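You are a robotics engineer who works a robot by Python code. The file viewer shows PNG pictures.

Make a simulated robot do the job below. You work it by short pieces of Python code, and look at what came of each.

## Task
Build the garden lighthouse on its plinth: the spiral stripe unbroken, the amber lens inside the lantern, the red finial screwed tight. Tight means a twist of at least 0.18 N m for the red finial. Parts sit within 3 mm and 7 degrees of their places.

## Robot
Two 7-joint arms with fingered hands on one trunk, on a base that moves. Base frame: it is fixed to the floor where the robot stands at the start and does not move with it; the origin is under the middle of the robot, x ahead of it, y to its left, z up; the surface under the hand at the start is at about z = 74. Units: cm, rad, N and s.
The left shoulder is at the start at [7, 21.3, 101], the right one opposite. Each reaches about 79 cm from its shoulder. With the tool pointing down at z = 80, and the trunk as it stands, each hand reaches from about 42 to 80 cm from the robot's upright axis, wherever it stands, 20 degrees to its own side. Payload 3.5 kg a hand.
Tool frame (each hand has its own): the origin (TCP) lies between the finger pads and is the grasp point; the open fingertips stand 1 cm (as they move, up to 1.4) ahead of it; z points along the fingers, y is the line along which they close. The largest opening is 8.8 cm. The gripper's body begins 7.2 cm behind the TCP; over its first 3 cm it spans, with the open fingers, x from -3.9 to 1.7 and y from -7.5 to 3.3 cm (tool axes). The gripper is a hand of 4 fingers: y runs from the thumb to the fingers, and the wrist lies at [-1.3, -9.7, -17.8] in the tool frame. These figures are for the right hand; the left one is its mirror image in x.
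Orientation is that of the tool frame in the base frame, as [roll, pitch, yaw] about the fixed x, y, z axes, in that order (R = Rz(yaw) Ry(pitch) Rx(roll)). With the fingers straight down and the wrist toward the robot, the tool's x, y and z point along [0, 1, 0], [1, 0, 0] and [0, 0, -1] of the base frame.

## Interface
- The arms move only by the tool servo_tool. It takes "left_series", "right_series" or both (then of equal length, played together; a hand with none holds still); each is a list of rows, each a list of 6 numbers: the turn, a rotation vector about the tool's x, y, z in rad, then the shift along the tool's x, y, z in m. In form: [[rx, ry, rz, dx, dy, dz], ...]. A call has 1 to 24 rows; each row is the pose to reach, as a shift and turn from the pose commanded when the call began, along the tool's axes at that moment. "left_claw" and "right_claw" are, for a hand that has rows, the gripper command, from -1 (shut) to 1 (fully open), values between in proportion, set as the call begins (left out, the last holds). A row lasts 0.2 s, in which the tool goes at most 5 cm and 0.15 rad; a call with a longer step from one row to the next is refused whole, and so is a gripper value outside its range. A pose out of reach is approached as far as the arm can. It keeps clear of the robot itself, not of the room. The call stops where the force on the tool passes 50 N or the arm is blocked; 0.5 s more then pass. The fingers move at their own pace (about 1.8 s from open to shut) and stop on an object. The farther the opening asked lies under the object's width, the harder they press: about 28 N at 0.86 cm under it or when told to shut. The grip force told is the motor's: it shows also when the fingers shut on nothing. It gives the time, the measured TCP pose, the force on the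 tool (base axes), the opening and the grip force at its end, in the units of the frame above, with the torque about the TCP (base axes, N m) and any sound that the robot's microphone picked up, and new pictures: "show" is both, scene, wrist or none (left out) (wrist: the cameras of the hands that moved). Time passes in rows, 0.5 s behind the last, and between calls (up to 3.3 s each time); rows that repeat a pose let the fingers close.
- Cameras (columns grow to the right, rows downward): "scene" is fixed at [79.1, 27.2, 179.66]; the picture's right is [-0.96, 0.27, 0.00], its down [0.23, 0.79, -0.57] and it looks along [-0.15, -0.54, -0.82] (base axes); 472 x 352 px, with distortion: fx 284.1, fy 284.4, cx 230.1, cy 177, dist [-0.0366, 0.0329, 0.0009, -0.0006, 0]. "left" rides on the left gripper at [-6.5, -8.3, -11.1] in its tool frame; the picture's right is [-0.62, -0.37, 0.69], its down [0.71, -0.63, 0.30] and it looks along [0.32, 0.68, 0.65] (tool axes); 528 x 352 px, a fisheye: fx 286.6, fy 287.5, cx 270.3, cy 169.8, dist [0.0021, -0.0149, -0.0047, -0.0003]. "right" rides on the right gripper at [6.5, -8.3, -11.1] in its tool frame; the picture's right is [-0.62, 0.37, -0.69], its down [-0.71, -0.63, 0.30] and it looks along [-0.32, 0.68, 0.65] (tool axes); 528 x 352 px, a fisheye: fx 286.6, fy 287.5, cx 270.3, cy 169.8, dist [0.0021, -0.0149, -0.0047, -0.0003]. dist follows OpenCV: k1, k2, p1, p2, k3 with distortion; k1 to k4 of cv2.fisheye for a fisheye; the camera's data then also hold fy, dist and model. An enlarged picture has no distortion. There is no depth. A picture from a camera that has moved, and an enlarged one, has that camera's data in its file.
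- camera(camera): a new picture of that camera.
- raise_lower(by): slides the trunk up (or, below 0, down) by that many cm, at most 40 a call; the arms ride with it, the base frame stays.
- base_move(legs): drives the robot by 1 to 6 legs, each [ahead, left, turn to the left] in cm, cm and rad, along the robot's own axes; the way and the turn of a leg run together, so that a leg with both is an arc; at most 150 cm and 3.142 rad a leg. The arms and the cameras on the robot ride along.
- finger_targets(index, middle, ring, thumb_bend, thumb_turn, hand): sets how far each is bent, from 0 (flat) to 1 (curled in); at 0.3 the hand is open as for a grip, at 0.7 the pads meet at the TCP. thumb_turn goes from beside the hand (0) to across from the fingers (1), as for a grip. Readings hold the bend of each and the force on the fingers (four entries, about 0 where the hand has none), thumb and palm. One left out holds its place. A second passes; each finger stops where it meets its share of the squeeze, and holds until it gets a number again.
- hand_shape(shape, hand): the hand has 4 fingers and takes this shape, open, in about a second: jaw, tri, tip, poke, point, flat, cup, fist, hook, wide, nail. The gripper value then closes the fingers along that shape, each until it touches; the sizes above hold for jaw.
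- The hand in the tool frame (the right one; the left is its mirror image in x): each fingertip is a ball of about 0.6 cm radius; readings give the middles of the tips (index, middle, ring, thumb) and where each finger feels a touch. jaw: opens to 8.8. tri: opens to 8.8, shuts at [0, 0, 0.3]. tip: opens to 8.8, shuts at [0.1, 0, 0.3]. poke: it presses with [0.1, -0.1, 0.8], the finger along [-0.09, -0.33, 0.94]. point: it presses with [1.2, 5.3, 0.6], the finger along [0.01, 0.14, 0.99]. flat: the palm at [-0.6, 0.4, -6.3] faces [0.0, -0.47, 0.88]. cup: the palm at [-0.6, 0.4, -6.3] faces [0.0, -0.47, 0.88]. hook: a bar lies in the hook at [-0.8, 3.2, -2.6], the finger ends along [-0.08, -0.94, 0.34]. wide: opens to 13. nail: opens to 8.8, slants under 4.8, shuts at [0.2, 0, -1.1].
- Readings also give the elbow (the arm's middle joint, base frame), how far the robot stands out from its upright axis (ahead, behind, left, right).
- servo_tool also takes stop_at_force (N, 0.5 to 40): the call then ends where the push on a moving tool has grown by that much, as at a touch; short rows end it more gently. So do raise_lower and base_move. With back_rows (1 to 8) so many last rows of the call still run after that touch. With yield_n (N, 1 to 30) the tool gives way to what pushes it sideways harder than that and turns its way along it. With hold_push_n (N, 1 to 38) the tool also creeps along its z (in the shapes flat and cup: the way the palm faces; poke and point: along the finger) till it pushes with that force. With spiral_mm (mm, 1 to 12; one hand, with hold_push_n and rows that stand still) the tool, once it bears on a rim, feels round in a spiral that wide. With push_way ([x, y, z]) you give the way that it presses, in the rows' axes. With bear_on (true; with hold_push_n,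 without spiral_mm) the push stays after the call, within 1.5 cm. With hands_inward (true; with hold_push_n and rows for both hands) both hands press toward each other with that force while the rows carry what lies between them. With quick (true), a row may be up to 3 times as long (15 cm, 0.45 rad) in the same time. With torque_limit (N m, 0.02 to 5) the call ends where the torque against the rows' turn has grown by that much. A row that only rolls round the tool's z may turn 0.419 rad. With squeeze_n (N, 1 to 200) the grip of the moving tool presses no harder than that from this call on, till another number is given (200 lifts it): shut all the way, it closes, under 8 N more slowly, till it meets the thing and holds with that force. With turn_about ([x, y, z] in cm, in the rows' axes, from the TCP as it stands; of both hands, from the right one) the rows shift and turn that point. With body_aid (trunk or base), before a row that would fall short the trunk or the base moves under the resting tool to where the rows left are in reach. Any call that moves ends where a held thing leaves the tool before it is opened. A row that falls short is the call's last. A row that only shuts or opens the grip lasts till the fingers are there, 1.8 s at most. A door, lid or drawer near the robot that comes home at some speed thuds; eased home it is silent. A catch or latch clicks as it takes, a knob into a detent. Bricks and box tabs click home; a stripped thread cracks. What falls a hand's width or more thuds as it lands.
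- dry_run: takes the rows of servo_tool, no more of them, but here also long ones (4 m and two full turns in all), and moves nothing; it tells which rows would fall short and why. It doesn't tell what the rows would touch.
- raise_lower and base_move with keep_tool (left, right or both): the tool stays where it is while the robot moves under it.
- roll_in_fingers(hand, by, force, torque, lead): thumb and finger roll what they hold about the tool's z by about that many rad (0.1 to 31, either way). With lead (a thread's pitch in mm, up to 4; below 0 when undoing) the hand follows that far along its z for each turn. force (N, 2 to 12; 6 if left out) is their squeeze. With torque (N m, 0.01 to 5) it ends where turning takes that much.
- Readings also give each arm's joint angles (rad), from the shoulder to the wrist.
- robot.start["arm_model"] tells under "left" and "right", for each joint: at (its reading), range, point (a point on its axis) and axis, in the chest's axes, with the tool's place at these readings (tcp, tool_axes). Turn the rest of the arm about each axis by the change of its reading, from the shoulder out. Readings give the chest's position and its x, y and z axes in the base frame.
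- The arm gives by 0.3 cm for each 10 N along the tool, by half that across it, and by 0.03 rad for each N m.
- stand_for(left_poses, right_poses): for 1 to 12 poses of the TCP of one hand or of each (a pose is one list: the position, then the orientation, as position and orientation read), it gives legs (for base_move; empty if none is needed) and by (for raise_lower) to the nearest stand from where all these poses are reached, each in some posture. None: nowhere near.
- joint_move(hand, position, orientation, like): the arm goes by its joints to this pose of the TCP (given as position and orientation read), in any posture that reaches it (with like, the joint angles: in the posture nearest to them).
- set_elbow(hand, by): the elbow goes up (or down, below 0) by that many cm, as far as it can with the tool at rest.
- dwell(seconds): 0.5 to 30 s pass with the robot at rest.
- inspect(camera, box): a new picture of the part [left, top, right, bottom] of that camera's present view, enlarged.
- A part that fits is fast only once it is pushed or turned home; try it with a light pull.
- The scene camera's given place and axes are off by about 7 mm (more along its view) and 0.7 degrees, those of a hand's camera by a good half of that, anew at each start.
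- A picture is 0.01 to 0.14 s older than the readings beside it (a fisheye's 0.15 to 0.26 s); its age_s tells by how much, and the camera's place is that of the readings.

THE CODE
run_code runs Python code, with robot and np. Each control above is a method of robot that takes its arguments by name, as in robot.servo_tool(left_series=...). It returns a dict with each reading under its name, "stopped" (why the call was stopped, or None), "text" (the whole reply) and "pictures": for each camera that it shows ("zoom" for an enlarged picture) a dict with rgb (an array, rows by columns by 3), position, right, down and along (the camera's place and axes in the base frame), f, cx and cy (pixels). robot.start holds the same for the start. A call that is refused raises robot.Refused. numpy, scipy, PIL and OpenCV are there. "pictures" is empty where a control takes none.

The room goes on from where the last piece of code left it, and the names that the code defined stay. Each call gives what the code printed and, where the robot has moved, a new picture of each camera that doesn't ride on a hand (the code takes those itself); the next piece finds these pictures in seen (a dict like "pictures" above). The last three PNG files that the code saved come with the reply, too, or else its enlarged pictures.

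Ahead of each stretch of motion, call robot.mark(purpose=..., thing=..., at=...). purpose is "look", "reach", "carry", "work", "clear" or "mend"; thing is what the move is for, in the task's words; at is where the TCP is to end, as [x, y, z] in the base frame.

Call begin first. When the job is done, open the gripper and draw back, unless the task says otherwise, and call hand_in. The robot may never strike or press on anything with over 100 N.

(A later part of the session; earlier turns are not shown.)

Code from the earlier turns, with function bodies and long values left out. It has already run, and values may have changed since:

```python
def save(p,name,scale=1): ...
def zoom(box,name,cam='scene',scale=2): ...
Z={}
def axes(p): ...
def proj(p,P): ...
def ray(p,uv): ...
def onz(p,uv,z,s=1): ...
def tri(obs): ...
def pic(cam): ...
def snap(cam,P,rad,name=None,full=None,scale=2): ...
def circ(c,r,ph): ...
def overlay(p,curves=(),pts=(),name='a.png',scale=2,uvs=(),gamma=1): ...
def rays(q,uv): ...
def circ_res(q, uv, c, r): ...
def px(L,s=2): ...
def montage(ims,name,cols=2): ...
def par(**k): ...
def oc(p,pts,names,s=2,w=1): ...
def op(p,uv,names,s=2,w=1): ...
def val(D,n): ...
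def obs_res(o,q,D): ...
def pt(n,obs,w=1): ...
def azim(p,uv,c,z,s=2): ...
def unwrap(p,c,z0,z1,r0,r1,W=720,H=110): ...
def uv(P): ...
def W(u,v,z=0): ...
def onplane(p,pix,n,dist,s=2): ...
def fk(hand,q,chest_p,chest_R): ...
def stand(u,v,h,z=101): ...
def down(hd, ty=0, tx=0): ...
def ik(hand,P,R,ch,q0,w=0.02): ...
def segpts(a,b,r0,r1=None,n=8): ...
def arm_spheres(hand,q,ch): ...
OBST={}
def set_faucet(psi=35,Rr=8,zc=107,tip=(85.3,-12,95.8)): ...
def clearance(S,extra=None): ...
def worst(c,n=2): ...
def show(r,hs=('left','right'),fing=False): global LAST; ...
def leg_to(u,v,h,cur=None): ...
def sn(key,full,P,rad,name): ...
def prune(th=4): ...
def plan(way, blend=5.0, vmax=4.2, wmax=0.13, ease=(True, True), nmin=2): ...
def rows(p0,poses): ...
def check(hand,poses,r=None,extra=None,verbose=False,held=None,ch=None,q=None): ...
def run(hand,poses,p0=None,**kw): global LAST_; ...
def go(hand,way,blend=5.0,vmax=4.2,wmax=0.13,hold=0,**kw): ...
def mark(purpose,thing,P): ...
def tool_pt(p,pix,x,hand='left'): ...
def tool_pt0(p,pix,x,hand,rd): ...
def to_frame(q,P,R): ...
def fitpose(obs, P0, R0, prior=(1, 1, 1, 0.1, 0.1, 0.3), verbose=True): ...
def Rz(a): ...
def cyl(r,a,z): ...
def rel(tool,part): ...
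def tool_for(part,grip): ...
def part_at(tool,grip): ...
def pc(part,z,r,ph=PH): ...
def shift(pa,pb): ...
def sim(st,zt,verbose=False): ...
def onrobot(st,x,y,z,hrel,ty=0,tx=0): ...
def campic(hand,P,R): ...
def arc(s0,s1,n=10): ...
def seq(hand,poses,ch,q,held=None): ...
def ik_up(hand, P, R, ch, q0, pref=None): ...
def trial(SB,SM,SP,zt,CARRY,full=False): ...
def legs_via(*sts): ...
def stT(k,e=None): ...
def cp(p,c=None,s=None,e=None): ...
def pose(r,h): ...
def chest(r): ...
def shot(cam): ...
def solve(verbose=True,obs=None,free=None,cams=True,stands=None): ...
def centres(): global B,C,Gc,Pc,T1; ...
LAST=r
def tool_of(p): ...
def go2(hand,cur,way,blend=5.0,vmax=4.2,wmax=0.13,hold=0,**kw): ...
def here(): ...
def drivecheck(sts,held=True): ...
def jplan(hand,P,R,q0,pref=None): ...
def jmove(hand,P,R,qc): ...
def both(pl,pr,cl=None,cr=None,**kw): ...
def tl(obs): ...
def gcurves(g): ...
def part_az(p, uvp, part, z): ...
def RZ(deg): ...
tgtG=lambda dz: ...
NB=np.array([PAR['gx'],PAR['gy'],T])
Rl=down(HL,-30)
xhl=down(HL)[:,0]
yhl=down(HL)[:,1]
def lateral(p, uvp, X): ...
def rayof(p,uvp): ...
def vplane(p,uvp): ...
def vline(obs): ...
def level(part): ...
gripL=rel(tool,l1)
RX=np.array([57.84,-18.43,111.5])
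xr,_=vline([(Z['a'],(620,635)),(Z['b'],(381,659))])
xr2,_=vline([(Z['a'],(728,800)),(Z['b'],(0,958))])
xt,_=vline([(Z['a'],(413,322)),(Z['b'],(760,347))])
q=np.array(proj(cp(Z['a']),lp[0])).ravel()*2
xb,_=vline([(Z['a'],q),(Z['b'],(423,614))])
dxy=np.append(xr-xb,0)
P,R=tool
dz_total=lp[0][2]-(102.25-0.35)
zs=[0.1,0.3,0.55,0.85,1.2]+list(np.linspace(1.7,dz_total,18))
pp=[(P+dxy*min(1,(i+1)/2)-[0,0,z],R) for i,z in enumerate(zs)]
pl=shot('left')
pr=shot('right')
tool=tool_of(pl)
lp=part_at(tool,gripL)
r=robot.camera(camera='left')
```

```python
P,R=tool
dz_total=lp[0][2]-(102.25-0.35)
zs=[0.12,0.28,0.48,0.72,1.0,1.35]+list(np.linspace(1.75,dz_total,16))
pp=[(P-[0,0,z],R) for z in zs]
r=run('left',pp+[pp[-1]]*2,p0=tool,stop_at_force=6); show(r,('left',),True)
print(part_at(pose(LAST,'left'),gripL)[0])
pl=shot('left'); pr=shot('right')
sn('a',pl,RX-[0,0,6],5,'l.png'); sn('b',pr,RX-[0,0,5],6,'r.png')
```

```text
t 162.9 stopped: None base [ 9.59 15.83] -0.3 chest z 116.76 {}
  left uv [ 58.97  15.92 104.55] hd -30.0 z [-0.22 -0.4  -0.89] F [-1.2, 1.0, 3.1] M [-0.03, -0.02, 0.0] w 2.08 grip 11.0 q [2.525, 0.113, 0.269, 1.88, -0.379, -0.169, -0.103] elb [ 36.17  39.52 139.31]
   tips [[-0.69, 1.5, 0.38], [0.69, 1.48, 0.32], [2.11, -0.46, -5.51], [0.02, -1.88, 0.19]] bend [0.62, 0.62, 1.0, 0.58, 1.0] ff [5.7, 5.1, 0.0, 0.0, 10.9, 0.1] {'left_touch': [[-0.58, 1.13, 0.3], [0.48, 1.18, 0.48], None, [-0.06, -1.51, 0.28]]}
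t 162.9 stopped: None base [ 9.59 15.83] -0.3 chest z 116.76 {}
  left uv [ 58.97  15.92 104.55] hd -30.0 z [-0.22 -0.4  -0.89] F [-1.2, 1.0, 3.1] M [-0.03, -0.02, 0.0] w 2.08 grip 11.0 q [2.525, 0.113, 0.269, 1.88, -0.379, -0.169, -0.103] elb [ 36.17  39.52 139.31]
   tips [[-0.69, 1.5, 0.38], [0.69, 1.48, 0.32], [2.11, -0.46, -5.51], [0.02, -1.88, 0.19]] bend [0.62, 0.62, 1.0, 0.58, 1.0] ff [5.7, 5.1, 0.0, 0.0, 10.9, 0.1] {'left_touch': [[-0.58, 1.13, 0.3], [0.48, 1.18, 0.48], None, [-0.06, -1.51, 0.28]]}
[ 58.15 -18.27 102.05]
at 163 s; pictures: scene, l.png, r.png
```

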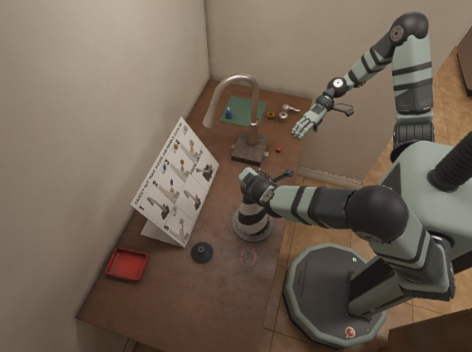

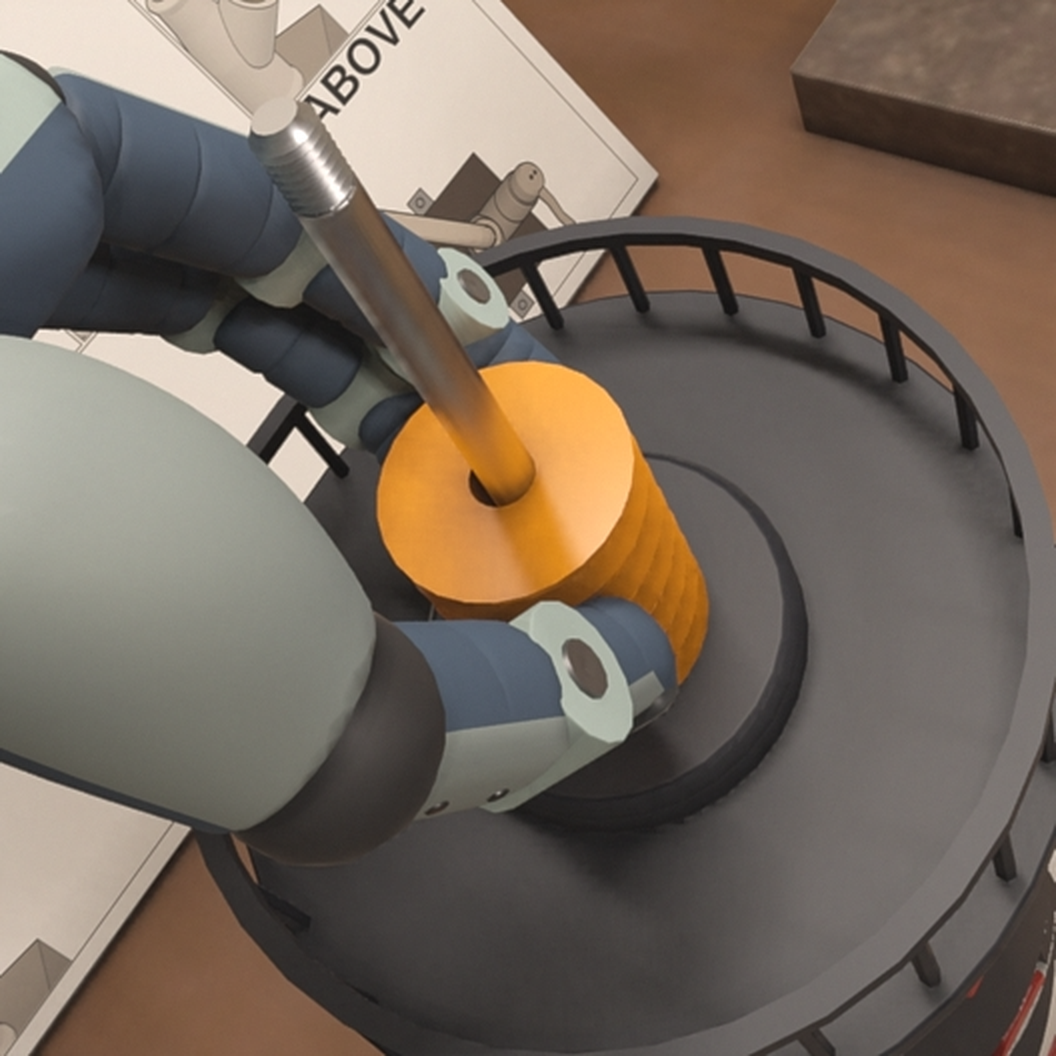

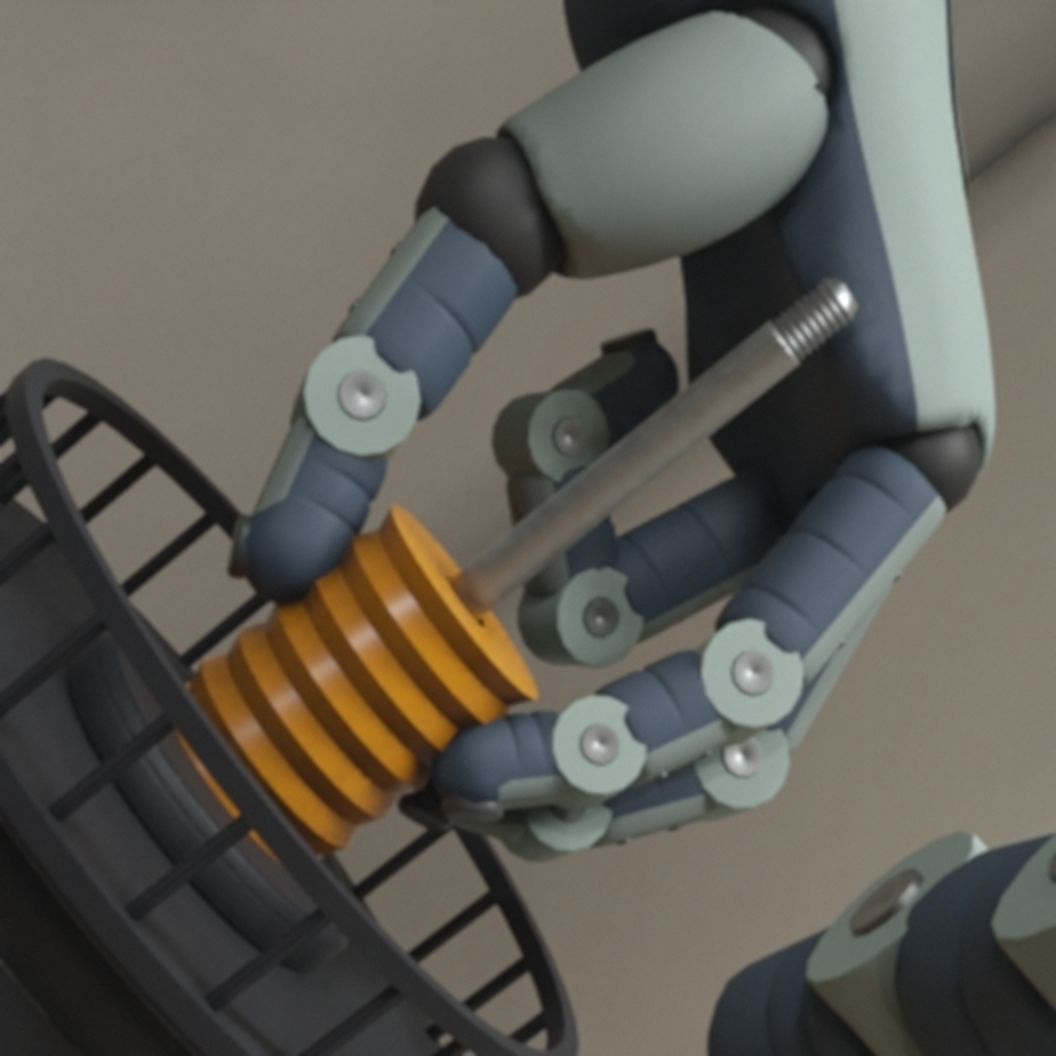

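```python
OBST['lens']=[(RX*[1,1,0]+[0,0,z],1.45) for z in (103,104.3)]
P,R=pose(LAST,'left')
Pn=NB+0.15*xhl+[0,0,4.4]
way=[(P,R),(P+2.2*xhl+[0,0,2.6],R),(np.array([Pn[0],Pn[1],106.5])+1.0*xhl,Rl),(Pn+[0,0,6],Rl),(Pn,Rl)]
pp=plan(way,blend=[2,6,3] if False else 4,vmax=3.4)
tipsL=np.array([[-0.68,4.5,0.25],[0.68,4.5,0.21],[0.08,-4.5,0.3]])
for q in pp:
    tp=tipsL@q[1].T+q[0]
    print(uv(q[0]),[(round(float(np.hypot(*(t-RX)[:2])),1),round(float(t[2]),1)) for t in tp])
ob=OBST.pop('lantern'); check('left',pp[2:])
print(robot.dry_run(left_series=rows((P,R),pp))['text'])
```

```text
[ 59.3   16.53 105.35] [(4.6, 105.5), (4.9, 104.9), (4.5, 105.0)]
[ 59.64  18.23 106.51] [(4.5, 106.6), (5.2, 106.1), (5.7, 106.2)]
[ 59.31  21.31 106.98] [(5.1, 107.1), (6.2, 106.5), (8.6, 106.6)]
[ 58.65  24.41 106.84] [(6.9, 107.0), (8.1, 106.4), (11.7, 106.5)]
[ 57.98  27.5  106.7 ] [(9.5, 106.8), (10.7, 106.2), (14.8, 106.4)]
[ 57.33  30.4  105.8 ] [(12.1, 105.9), (13.3, 105.3), (17.8, 105.5)]
[ 57.    31.52 102.96] [(13.2, 103.1), (14.3, 102.4), (19.0, 102.7)]
[56.93 31.4  99.79] [(13.1, 99.9), (14.2, 99.3), (18.9, 99.5)]
[56.86 31.28 96.63] [(12.9, 96.8), (14.1, 96.1), (18.8, 96.3)]
[56.78 31.16 93.47] [(12.8, 93.6), (13.9, 92.9), (18.7, 93.2)]
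[56.71 31.03 90.31] [(12.7, 90.4), (13.8, 89.8), (18.6, 90.0)]
[56.64 30.91 87.14] [(12.5, 87.3), (13.7, 86.6), (18.5, 86.8)]
[56.6  30.83 83.98] [(12.5, 84.1), (13.6, 83.5), (18.4, 83.7)]
[56.58 30.8  81.26] [(12.4, 81.4), (13.5, 80.7), (18.4, 81.0)]
[56.58 30.8  79.45] [(12.4, 79.6), (13.5, 78.9), (18.4, 79.2)]
[56.58 30.8  78.55] [(12.4, 78.7), (13.5, 78.0), (18.4, 78.3)]
ik err 0.00 q end [ 1.78  0.45  0.08  1.61 -0.64 -0.09 -0.69] [(2.1, 'table', 'fing'), (2.8, 'rail', 'fing'), (4.1, 'tower', 'fing'), (4.8, 'lens', 'fing'), (5.5, 'rod', 'fing')]
every row is in reach
left fingertips at the last pose, as now bent (base frame): [[64.1, -6.2, 78.6], [65.2, -5.6, 77.9], [68.0, -2.0, 82.3], [63.1, -2.9, 78.4]]
at 163 s; pictures: scene
```

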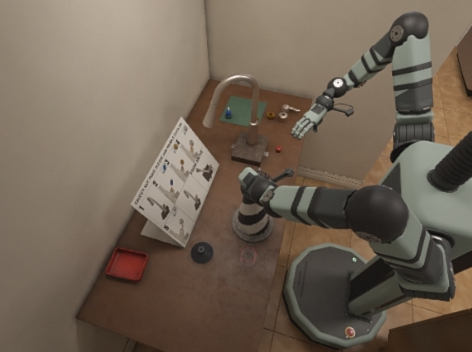

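```python
mark('clear','amber lens',way[1][0])
r=robot.servo_tool(left_series=[[0]*6],left_claw=-0.05); show(r,('left',),True)
mark('reach','lantern',Pn)
r=run('left',list(pp)+[pp[-1]],p0=(P,R),left_claw=0.9); show(r,('left',),True)
```

```text
t 164.5 stopped: None base [ 9.59 15.83] -0.3 chest z 116.76 {}
  left uv [ 58.9   15.79 104.5 ] hd -30.0 z [-0.22 -0.39 -0.89] F [-0.6, 0.4, 0.0] M [-0.01, 0.04, -0.04] w 4.1 grip 0.1 q [2.525, 0.113, 0.269, 1.881, -0.377, -0.169, -0.105] elb [ 36.17  39.52 139.31]
   tips [[-0.69, 2.77, 0.31], [0.73, 2.68, 0.35], [2.14, -0.59, -4.76], [-0.01, -2.8, 0.28]] bend [0.51, 0.51, 0.96, 0.51, 1.0] ff [0.0, 0.1, 0.1, 0.0, 0.0, 0.1] {}
t 169.1 stopped: None base [ 9.59 15.83] -0.3 chest z 116.84 {}
  left uv [56.38 30.54 78.56] hd -29.7 z [-0.25 -0.43 -0.87] F [0.0, -0.4, 0.9] M [0.02, 0.02, 0.02] w 8.15 grip 0.0 q [1.787, 0.45, 0.082, 1.641, -0.63, -0.072, -0.702] elb [ 43.34  49.51 119.81]
   tips [[-0.81, 4.76, 0.37], [0.65, 4.77, 0.25], [2.14, -0.59, -4.76], [0.0, -4.86, 0.23]] bend [0.31, 0.32, 0.95, 0.33, 0.98] ff [0.0, 0.1, 0.0, 0.1, 0.1, 0.0] {}
t 169.1 stopped: None base [ 9.59 15.83] -0.3 chest z 116.84 {}
  left uv [56.38 30.54 78.56] hd -29.7 z [-0.25 -0.43 -0.87] F [0.0, -0.4, 0.9] M [0.02, 0.02, 0.02] w 8.15 grip 0.0 q [1.787, 0.45, 0.082, 1.641, -0.63, -0.072, -0.702] elb [ 43.34  49.51 119.81]
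   tips [[-0.81, 4.76, 0.37], [0.65, 4.77, 0.25], [2.14, -0.59, -4.76], [0.0, -4.86, 0.23]] bend [0.31, 0.32, 0.95, 0.33, 0.98] ff [0.0, 0.1, 0.0, 0.1, 0.1, 0.0] {}
at 169 s; pictures: scene
```

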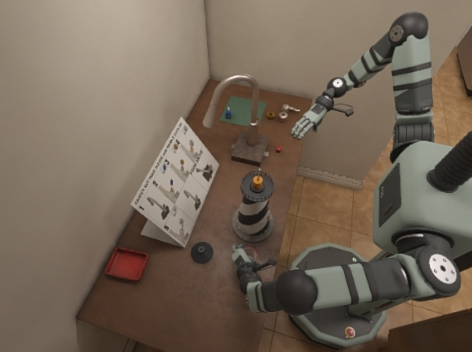

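```python
pl=shot('left'); pr=shot('right')
sn('a',pl,NB+[0,0,3],5.5,'l.png'); sn('b',pr,NB+[0,0,4],6,'r.png'); sn('c',pr,RX-[0,0,5],7,'r2.png')
n0=(NB,np.eye(3))
overlay(Z['a'],[pc(n0,5.42,2.86),pc(n0,5.42,2.48),pc(n0,0,2.86)],name='l.png',scale=2)
```

```text
at 169 s; pictures: r.png, r2.png, l.png
```

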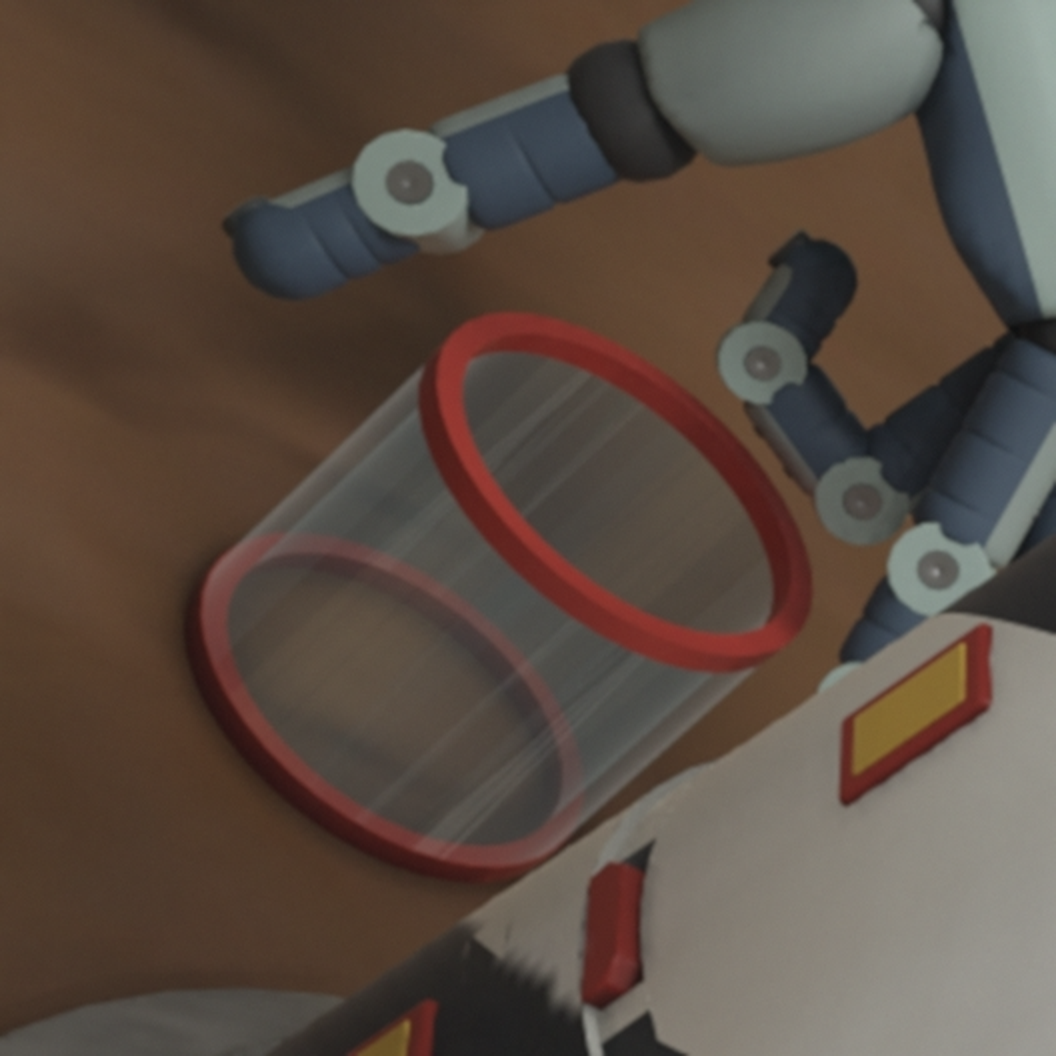

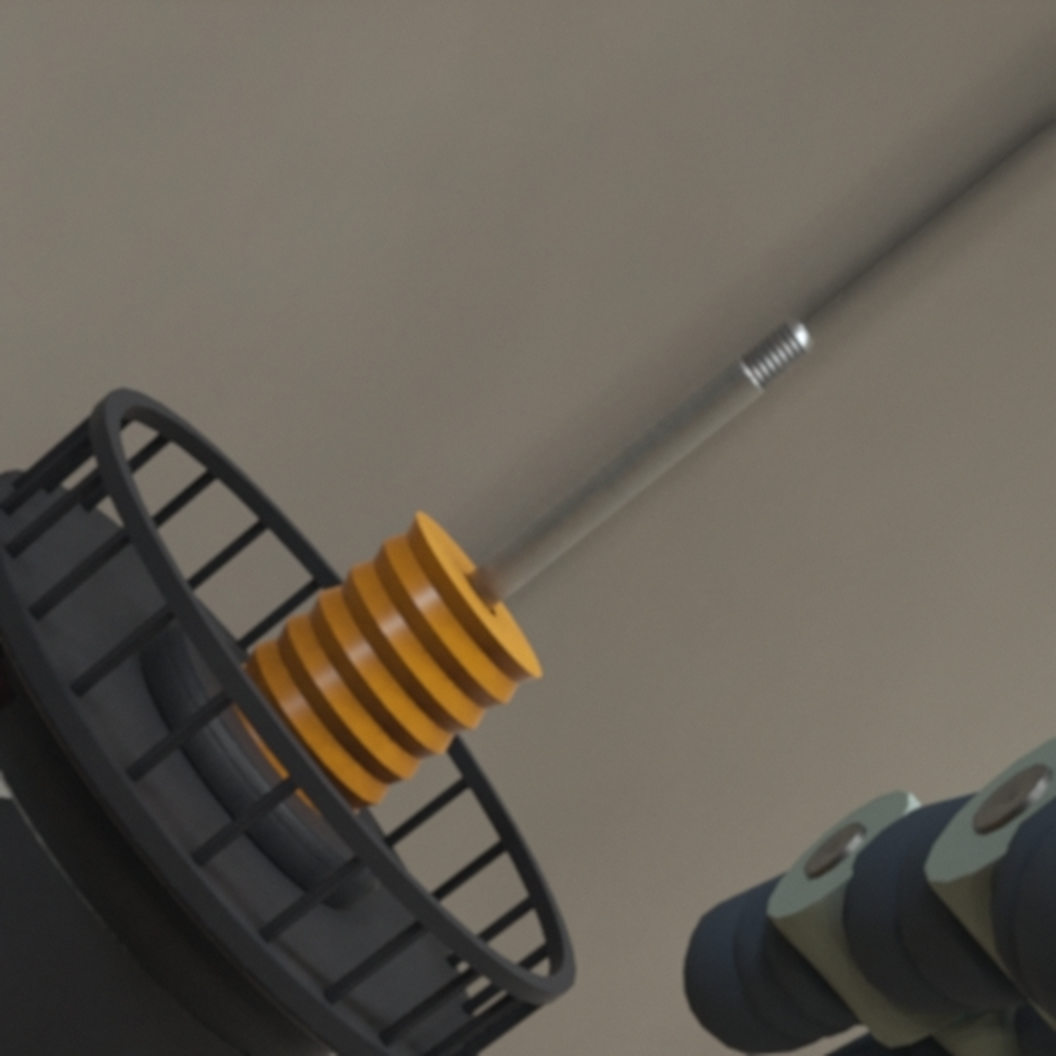

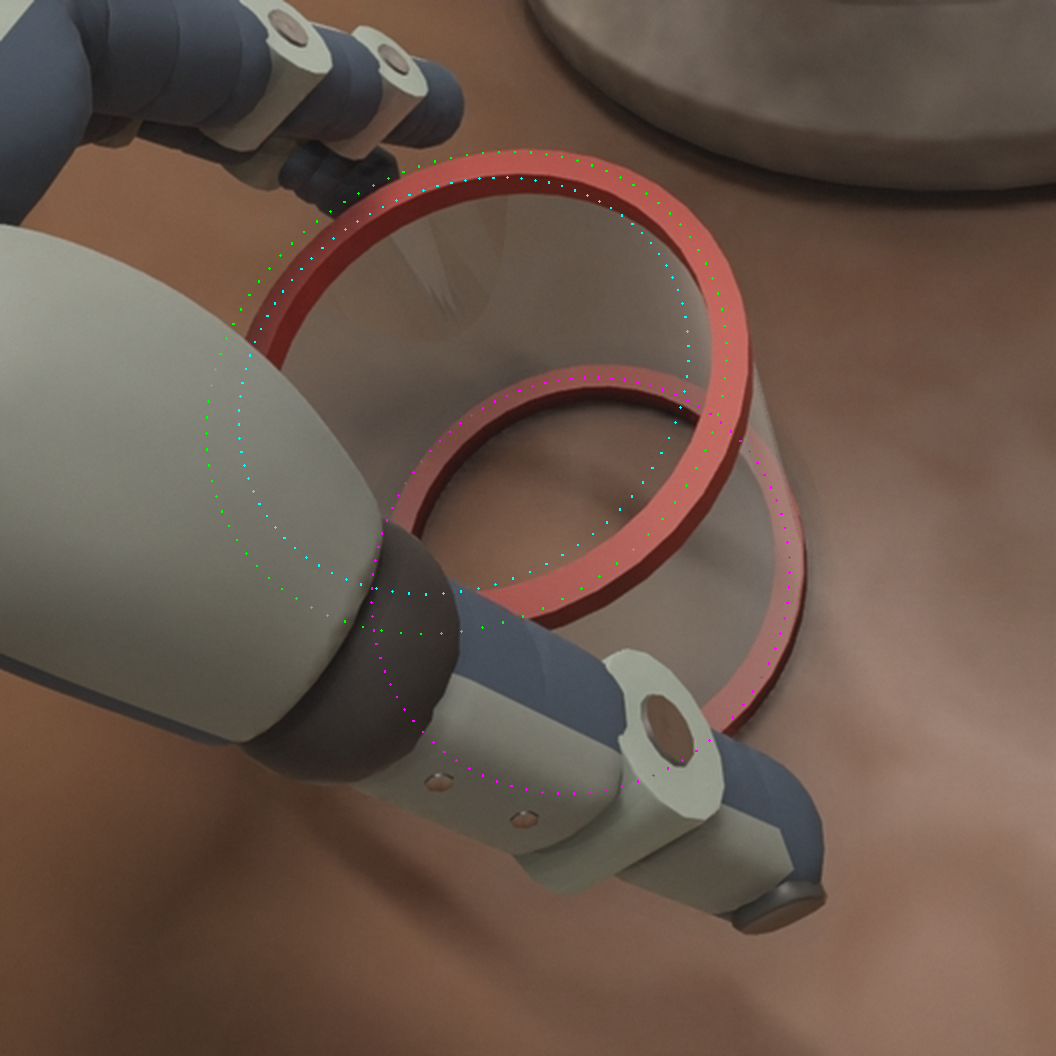

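```python
no=[('c',Z['a'],[(246,338),(300,250),(400,177),(520,149),(620,168),(700,225),(748,340),(725,460),(650,555),(540,614)],(5.42,2.86)),
('c',Z['a'],[(400,495),(480,405),(600,365),(690,385),(800,530),(790,630),(720,720)],(0.35,2.86)),
('c',Z['b'],[(436,365),(510,312),(620,350),(730,440),(800,550),(805,610),(740,655),(620,615),(500,520)],(5.42,2.86))]
n1=fitpose(no,NB,np.eye(3),prior=(1,1,0.05,0.003,0.003,0.003))
tool=tool_of(pl); d=n1[0]-tool[0]; print(d@xhl,d@yhl,d[2])
```

```text
fit [56.32 30.6  74.22] axis [0. 0. 1.] az 32.6 sd [0.01 0.01 0.01 0.   0.   0.  ] rms [1.6, 1.9, 2.8]
0.2014032005594805 0.015982089153601435 -4.299366347838955
at 169 s; pictures: none, as the robot has not moved
```

```python
P,R=tool
Pk2=P+0.35*xhl+[0,0,0.05]
r=run('left',[(Pk2,R)]*7,p0=tool,left_claw=-1,squeeze_n=10); show(r,('left',),True)
pl=shot('left'); sn('a',pl,NB+[0,0,3],5.5,'l.png')
```

```text
t 171.0 stopped: None base [ 9.59 15.83] -0.3 chest z 116.84 {}
  left uv [56.63 30.96 78.43] hd -29.7 z [-0.25 -0.43 -0.87] F [0.1, -0.2, -0.5] M [0.02, -0.03, -0.01] w 5.34 grip 10.1 q [1.787, 0.457, 0.079, 1.632, -0.634, -0.082, -0.7] elb [ 43.11  49.75 119.68]
   tips [[-0.69, 2.98, 0.44], [0.64, 3.05, 0.3], [2.16, -0.64, -4.89], [0.07, -3.41, 0.28]] bend [0.48, 0.48, 0.97, 0.44, 0.99] ff [2.8, 3.7, 0.1, 0.0, 6.6, 0.1] {'left_touch': [[-0.79, 2.51, 0.34], [0.58, 2.62, 0.4], None, [-0.11, -3.01, 0.21]]}
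t 171.0 stopped: None base [ 9.59 15.83] -0.3 chest z 116.84 {}
  left uv [56.63 30.96 78.43] hd -29.7 z [-0.25 -0.43 -0.87] F [0.1, -0.2, -0.5] M [0.02, -0.03, -0.01] w 5.34 grip 10.1 q [1.787, 0.457, 0.079, 1.632, -0.634, -0.082, -0.7] elb [ 43.11  49.75 119.68]
   tips [[-0.69, 2.98, 0.44], [0.64, 3.05, 0.3], [2.16, -0.64, -4.89], [0.07, -3.41, 0.28]] bend [0.48, 0.48, 0.97, 0.44, 0.99] ff [2.8, 3.7, 0.1, 0.0, 6.6, 0.1] {'left_touch': [[-0.79, 2.51, 0.34], [0.58, 2.62, 0.4], None, [-0.11, -3.01, 0.21]]}
at 171 s; pictures: scene, l.png
```

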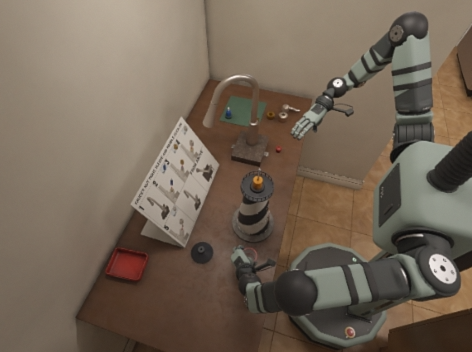

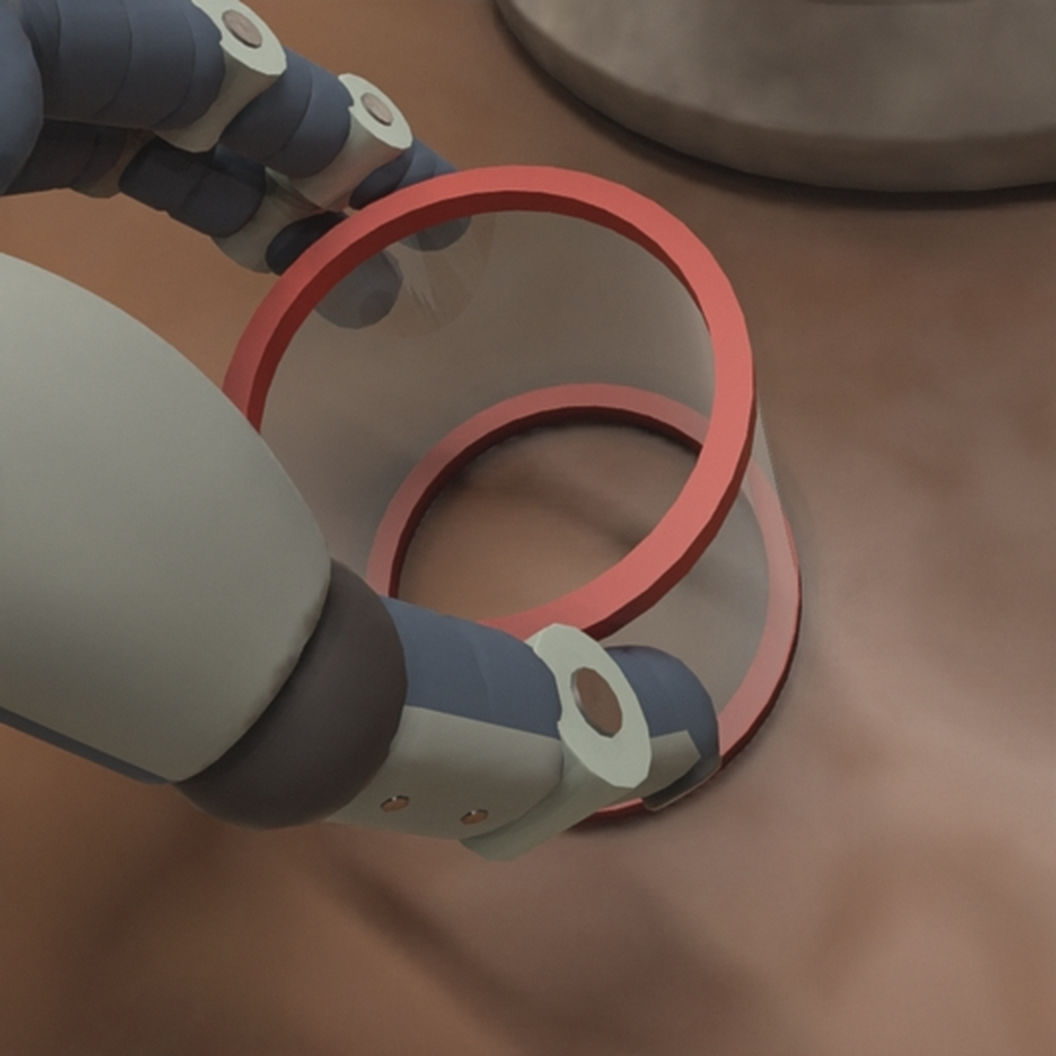

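```python
P,R=pose(LAST,'left')
mark('carry','lantern',RX*[1,1,0]+[0,0,101.45+4.25])
r=run('left',[(P+[0,0,z],R) for z in (0.3,1.0,2.2,3.5)]); show(r,('left',),True)
pl=shot('left'); pr=shot('right'); tool=tool_of(pl)
sn('a',pl,NB+[0,0,6.5],5.5,'l.png'); sn('b',pr,NB+[0,0,7],6,'r.png')
```

```text
t 172.2 stopped: None base [ 9.59 15.83] -0.3 chest z 116.84 {}
  left uv [56.42 31.04 82.  ] hd -29.7 z [-0.25 -0.43 -0.87] F [-0.1, 0.4, -0.6] M [0.01, -0.02, -0.02] w 5.06 grip 9.6 q [1.916, 0.463, 0.044, 1.728, -0.611, -0.096, -0.686] elb [ 42.32  49.9  123.04]
   tips [[-0.69, 2.97, 0.35], [0.69, 2.87, 0.28], [2.13, -0.4, -5.53], [0.07, -3.41, 0.28]] bend [0.48, 0.49, 1.0, 0.46, 0.99] ff [4.3, 4.8, 0.0, 0.0, 9.0, 0.1] {'left_touch': [[-0.68, 2.61, 0.26], [0.6, 2.6, 0.43], None, [-0.08, -2.96, 0.32]]}
t 172.2 stopped: None base [ 9.59 15.83] -0.3 chest z 116.84 {}
  left uv [56.42 31.04 82.  ] hd -29.7 z [-0.25 -0.43 -0.87] F [-0.1, 0.4, -0.6] M [0.01, -0.02, -0.02] w 5.06 grip 9.6 q [1.916, 0.463, 0.044, 1.728, -0.611, -0.096, -0.686] elb [ 42.32  49.9  123.04]
   tips [[-0.69, 2.97, 0.35], [0.69, 2.87, 0.28], [2.13, -0.4, -5.53], [0.07, -3.41, 0.28]] bend [0.48, 0.49, 1.0, 0.46, 0.99] ff [4.3, 4.8, 0.0, 0.0, 9.0, 0.1] {'left_touch': [[-0.68, 2.61, 0.26], [0.6, 2.6, 0.43], None, [-0.08, -2.96, 0.32]]}
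at 172 s; pictures: scene, l.png, r.png
```

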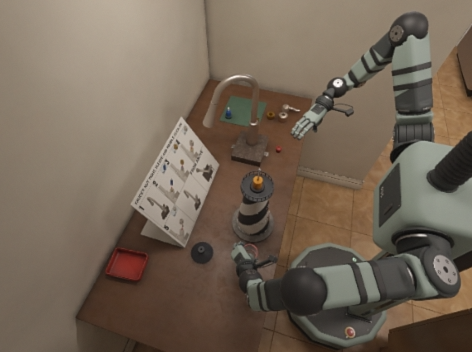

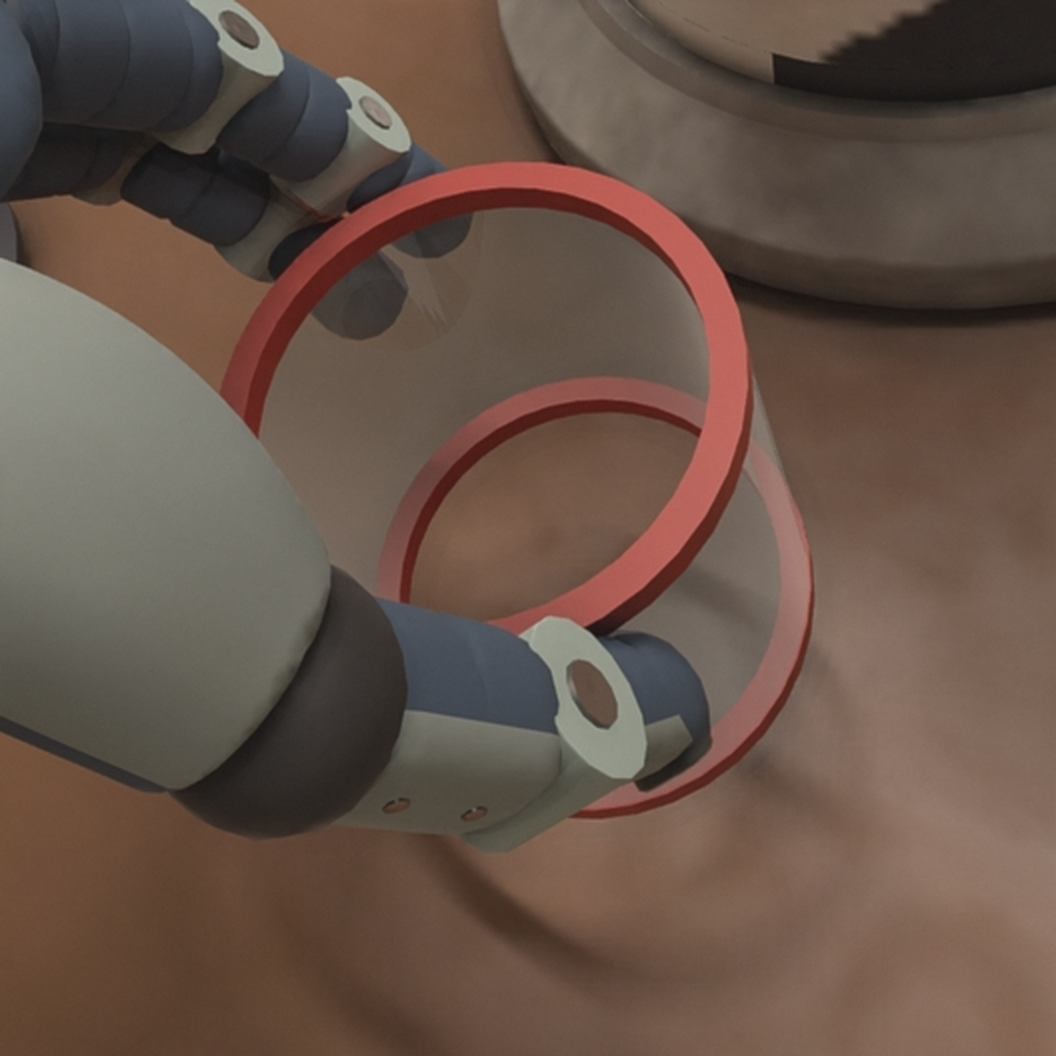

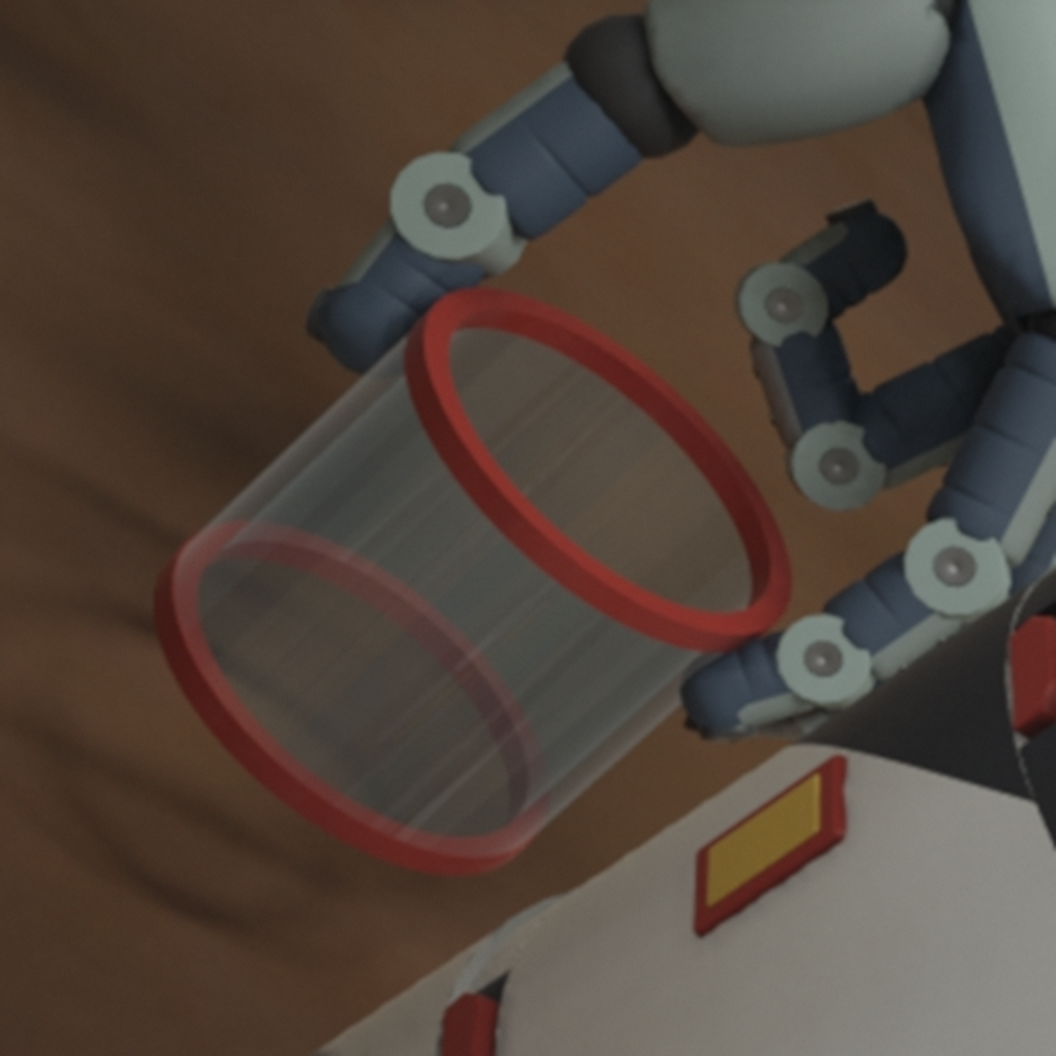

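```python
no=[('c',Z['a'],[(222,390),(280,275),(400,186),(520,162),(620,182),(700,240),(750,370),(720,480),(650,570),(590,610)],(5.42,2.86)),
('c',Z['a'],[(379,580),(410,490),(490,408),(605,376),(700,399),(810,570),(790,670),(730,755)],(0.35,2.86)),
('c',Z['b'],[(422,335),(480,289),(600,335),(715,435),(785,545),(785,600),(720,630),(600,580),(480,480)],(5.42,2.86)),
('c',Z['b'],[(154,610),(190,700),(280,795),(380,860),(455,875)],(0,2.86))]
n1=fitpose(no,NB+[0,0,3.5],np.eye(3),prior=(1,1,1,0.1,0.1,0.003))
gripN=rel(tool,n1); RNv=level(n1)
AX=np.array([57.75,-18.42,0])
a=tool_for((AX+[0,0,113.3],RNv),gripN); b=tool_for((AX+[0,0,106.4],RNv),gripN)
P,R=tool
pp=plan([tool,(np.array([P[0],P[1],a[0][2]+1.0])+(a[0]-P)*[0.12,0.12,0],a[1]),(a[0]+[0,0,0.7],a[1]),b],blend=3.5,vmax=3.6)
print(len(pp))
for q in pp:
    c=part_at(q,gripN)[0]; print(uv(c),round(np.hypot(*(c-AX)[:2]),1))
check('left',pp)
print(robot.dry_run(left_series=rows(tool,pp))['text'])
```

```text
fit [56.22 30.48 77.4 ] axis [0.01 0.03 1.  ] az 32.5 sd [0.01 0.01 0.01 0.   0.   0.  ] rms [3.6, 1.5, 4.3, 2.9]
18
[56.23 30.43 78.57] 15.1
[56.25 30.32 80.92] 15.0
[56.28 30.16 84.44] 14.8
[56.32 30.   87.96] 14.6
[56.35 29.84 91.48] 14.5
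[56.38 29.68 95.  ] 14.3
[56.42 29.52 98.52] 14.1
[ 56.45  29.36 102.04] 14.0
[ 56.48  29.2  105.56] 13.8
[ 56.51  29.04 109.09] 13.7
[ 56.59  28.58 112.55] 13.2
[ 57.03  25.73 114.22] 10.3
[ 57.56  22.25 114.15] 6.8
[ 58.1   18.76 114.07] 3.3
[ 58.53  15.9  112.4 ] 0.4
[ 58.59  15.54 109.42] 0.0
[ 58.59  15.54 107.41] 0.0
[ 58.59  15.54 106.4 ] 0.0
ik err 0.00 q end [ 2.65  0.13  0.28  1.82 -0.4  -0.35  0.02] [(3.5, 'rod', 'fing'), (5.3, 'rail', 'fing'), (6.0, 'tower', 'fing'), (6.2, 'lens', 'fing'), (6.9, 'table', 'fing')]
every row is in reach
left fingertips at the last pose, as now bent (base frame): [[58.9, -21.3, 111.1], [60.0, -20.7, 110.4], [62.0, -15.9, 114.9], [56.5, -15.4, 110.8]]
at 172 s; pictures: scene
```

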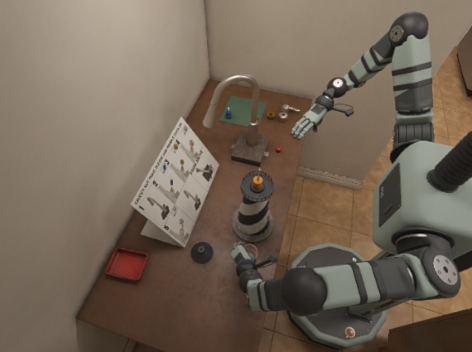

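```python
pp=plan([tool,(np.array([P[0],P[1],a[0][2]+0.8])+(a[0]-P)*[0.12,0.12,0],a[1]),(a[0]+[0,0,0.7],a[1]),b],blend=2.8,vmax=3.0)
print(len(pp))
r=run('left',list(pp)+[pp[-1]]*2,p0=tool); show(r,('left',),True)
```

```text
21
t 177.1 stopped: None base [ 9.59 15.83] -0.3 chest z 116.79 {}
  left uv [ 58.89  15.96 111.2 ] hd -30.0 z [-0.24 -0.41 -0.88] F [0.2, 0.7, 0.0] M [-0.03, -0.01, 0.02] w 5.05 grip 9.6 q [2.656, 0.138, 0.281, 1.82, -0.394, -0.354, 0.016] elb [ 33.07  40.1  141.39]
   tips [[-0.69, 2.97, 0.35], [0.69, 2.87, 0.28], [2.13, -0.4, -5.53], [0.07, -3.41, 0.28]] bend [0.48, 0.49, 1.0, 0.46, 0.99] ff [4.2, 4.7, 0.0, 0.1, 8.7, 0.1] {'left_touch': [[-0.74, 2.59, 0.31], [0.5, 2.54, 0.47], None, [-0.07, -3.0, 0.27]]}
t 177.1 stopped: None base [ 9.59 15.83] -0.3 chest z 116.79 {}
  left uv [ 58.89  15.96 111.2 ] hd -30.0 z [-0.24 -0.41 -0.88] F [0.2, 0.7, 0.0] M [-0.03, -0.01, 0.02] w 5.05 grip 9.6 q [2.656, 0.138, 0.281, 1.82, -0.394, -0.354, 0.016] elb [ 33.07  40.1  141.39]
   tips [[-0.69, 2.97, 0.35], [0.69, 2.87, 0.28], [2.13, -0.4, -5.53], [0.07, -3.41, 0.28]] bend [0.48, 0.49, 1.0, 0.46, 0.99] ff [4.2, 4.7, 0.0, 0.1, 8.7, 0.1] {'left_touch': [[-0.74, 2.59, 0.31], [0.5, 2.54, 0.47], None, [-0.07, -3.0, 0.27]]}
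at 177 s; pictures: scene
```

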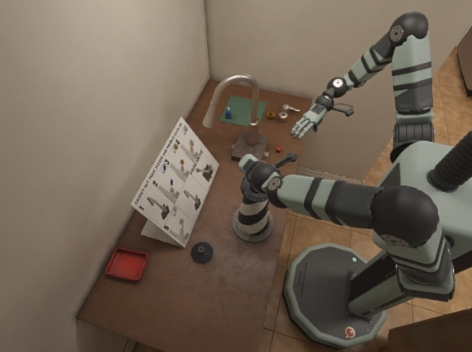

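```python
pl=shot('left'); pr=shot('right'); tool=tool_of(pl); nh=part_at(tool,gripN); print(nh[0],nh[1][:,2])
sn('a',pl,AX+[0,0,107],5.5,'l.png'); sn('b',pr,AX+[0,0,107],6,'r.png')
```

```text
[ 57.8  -18.38 106.47] [0. 0. 1.]
at 177 s; pictures: l.png, r.png
```

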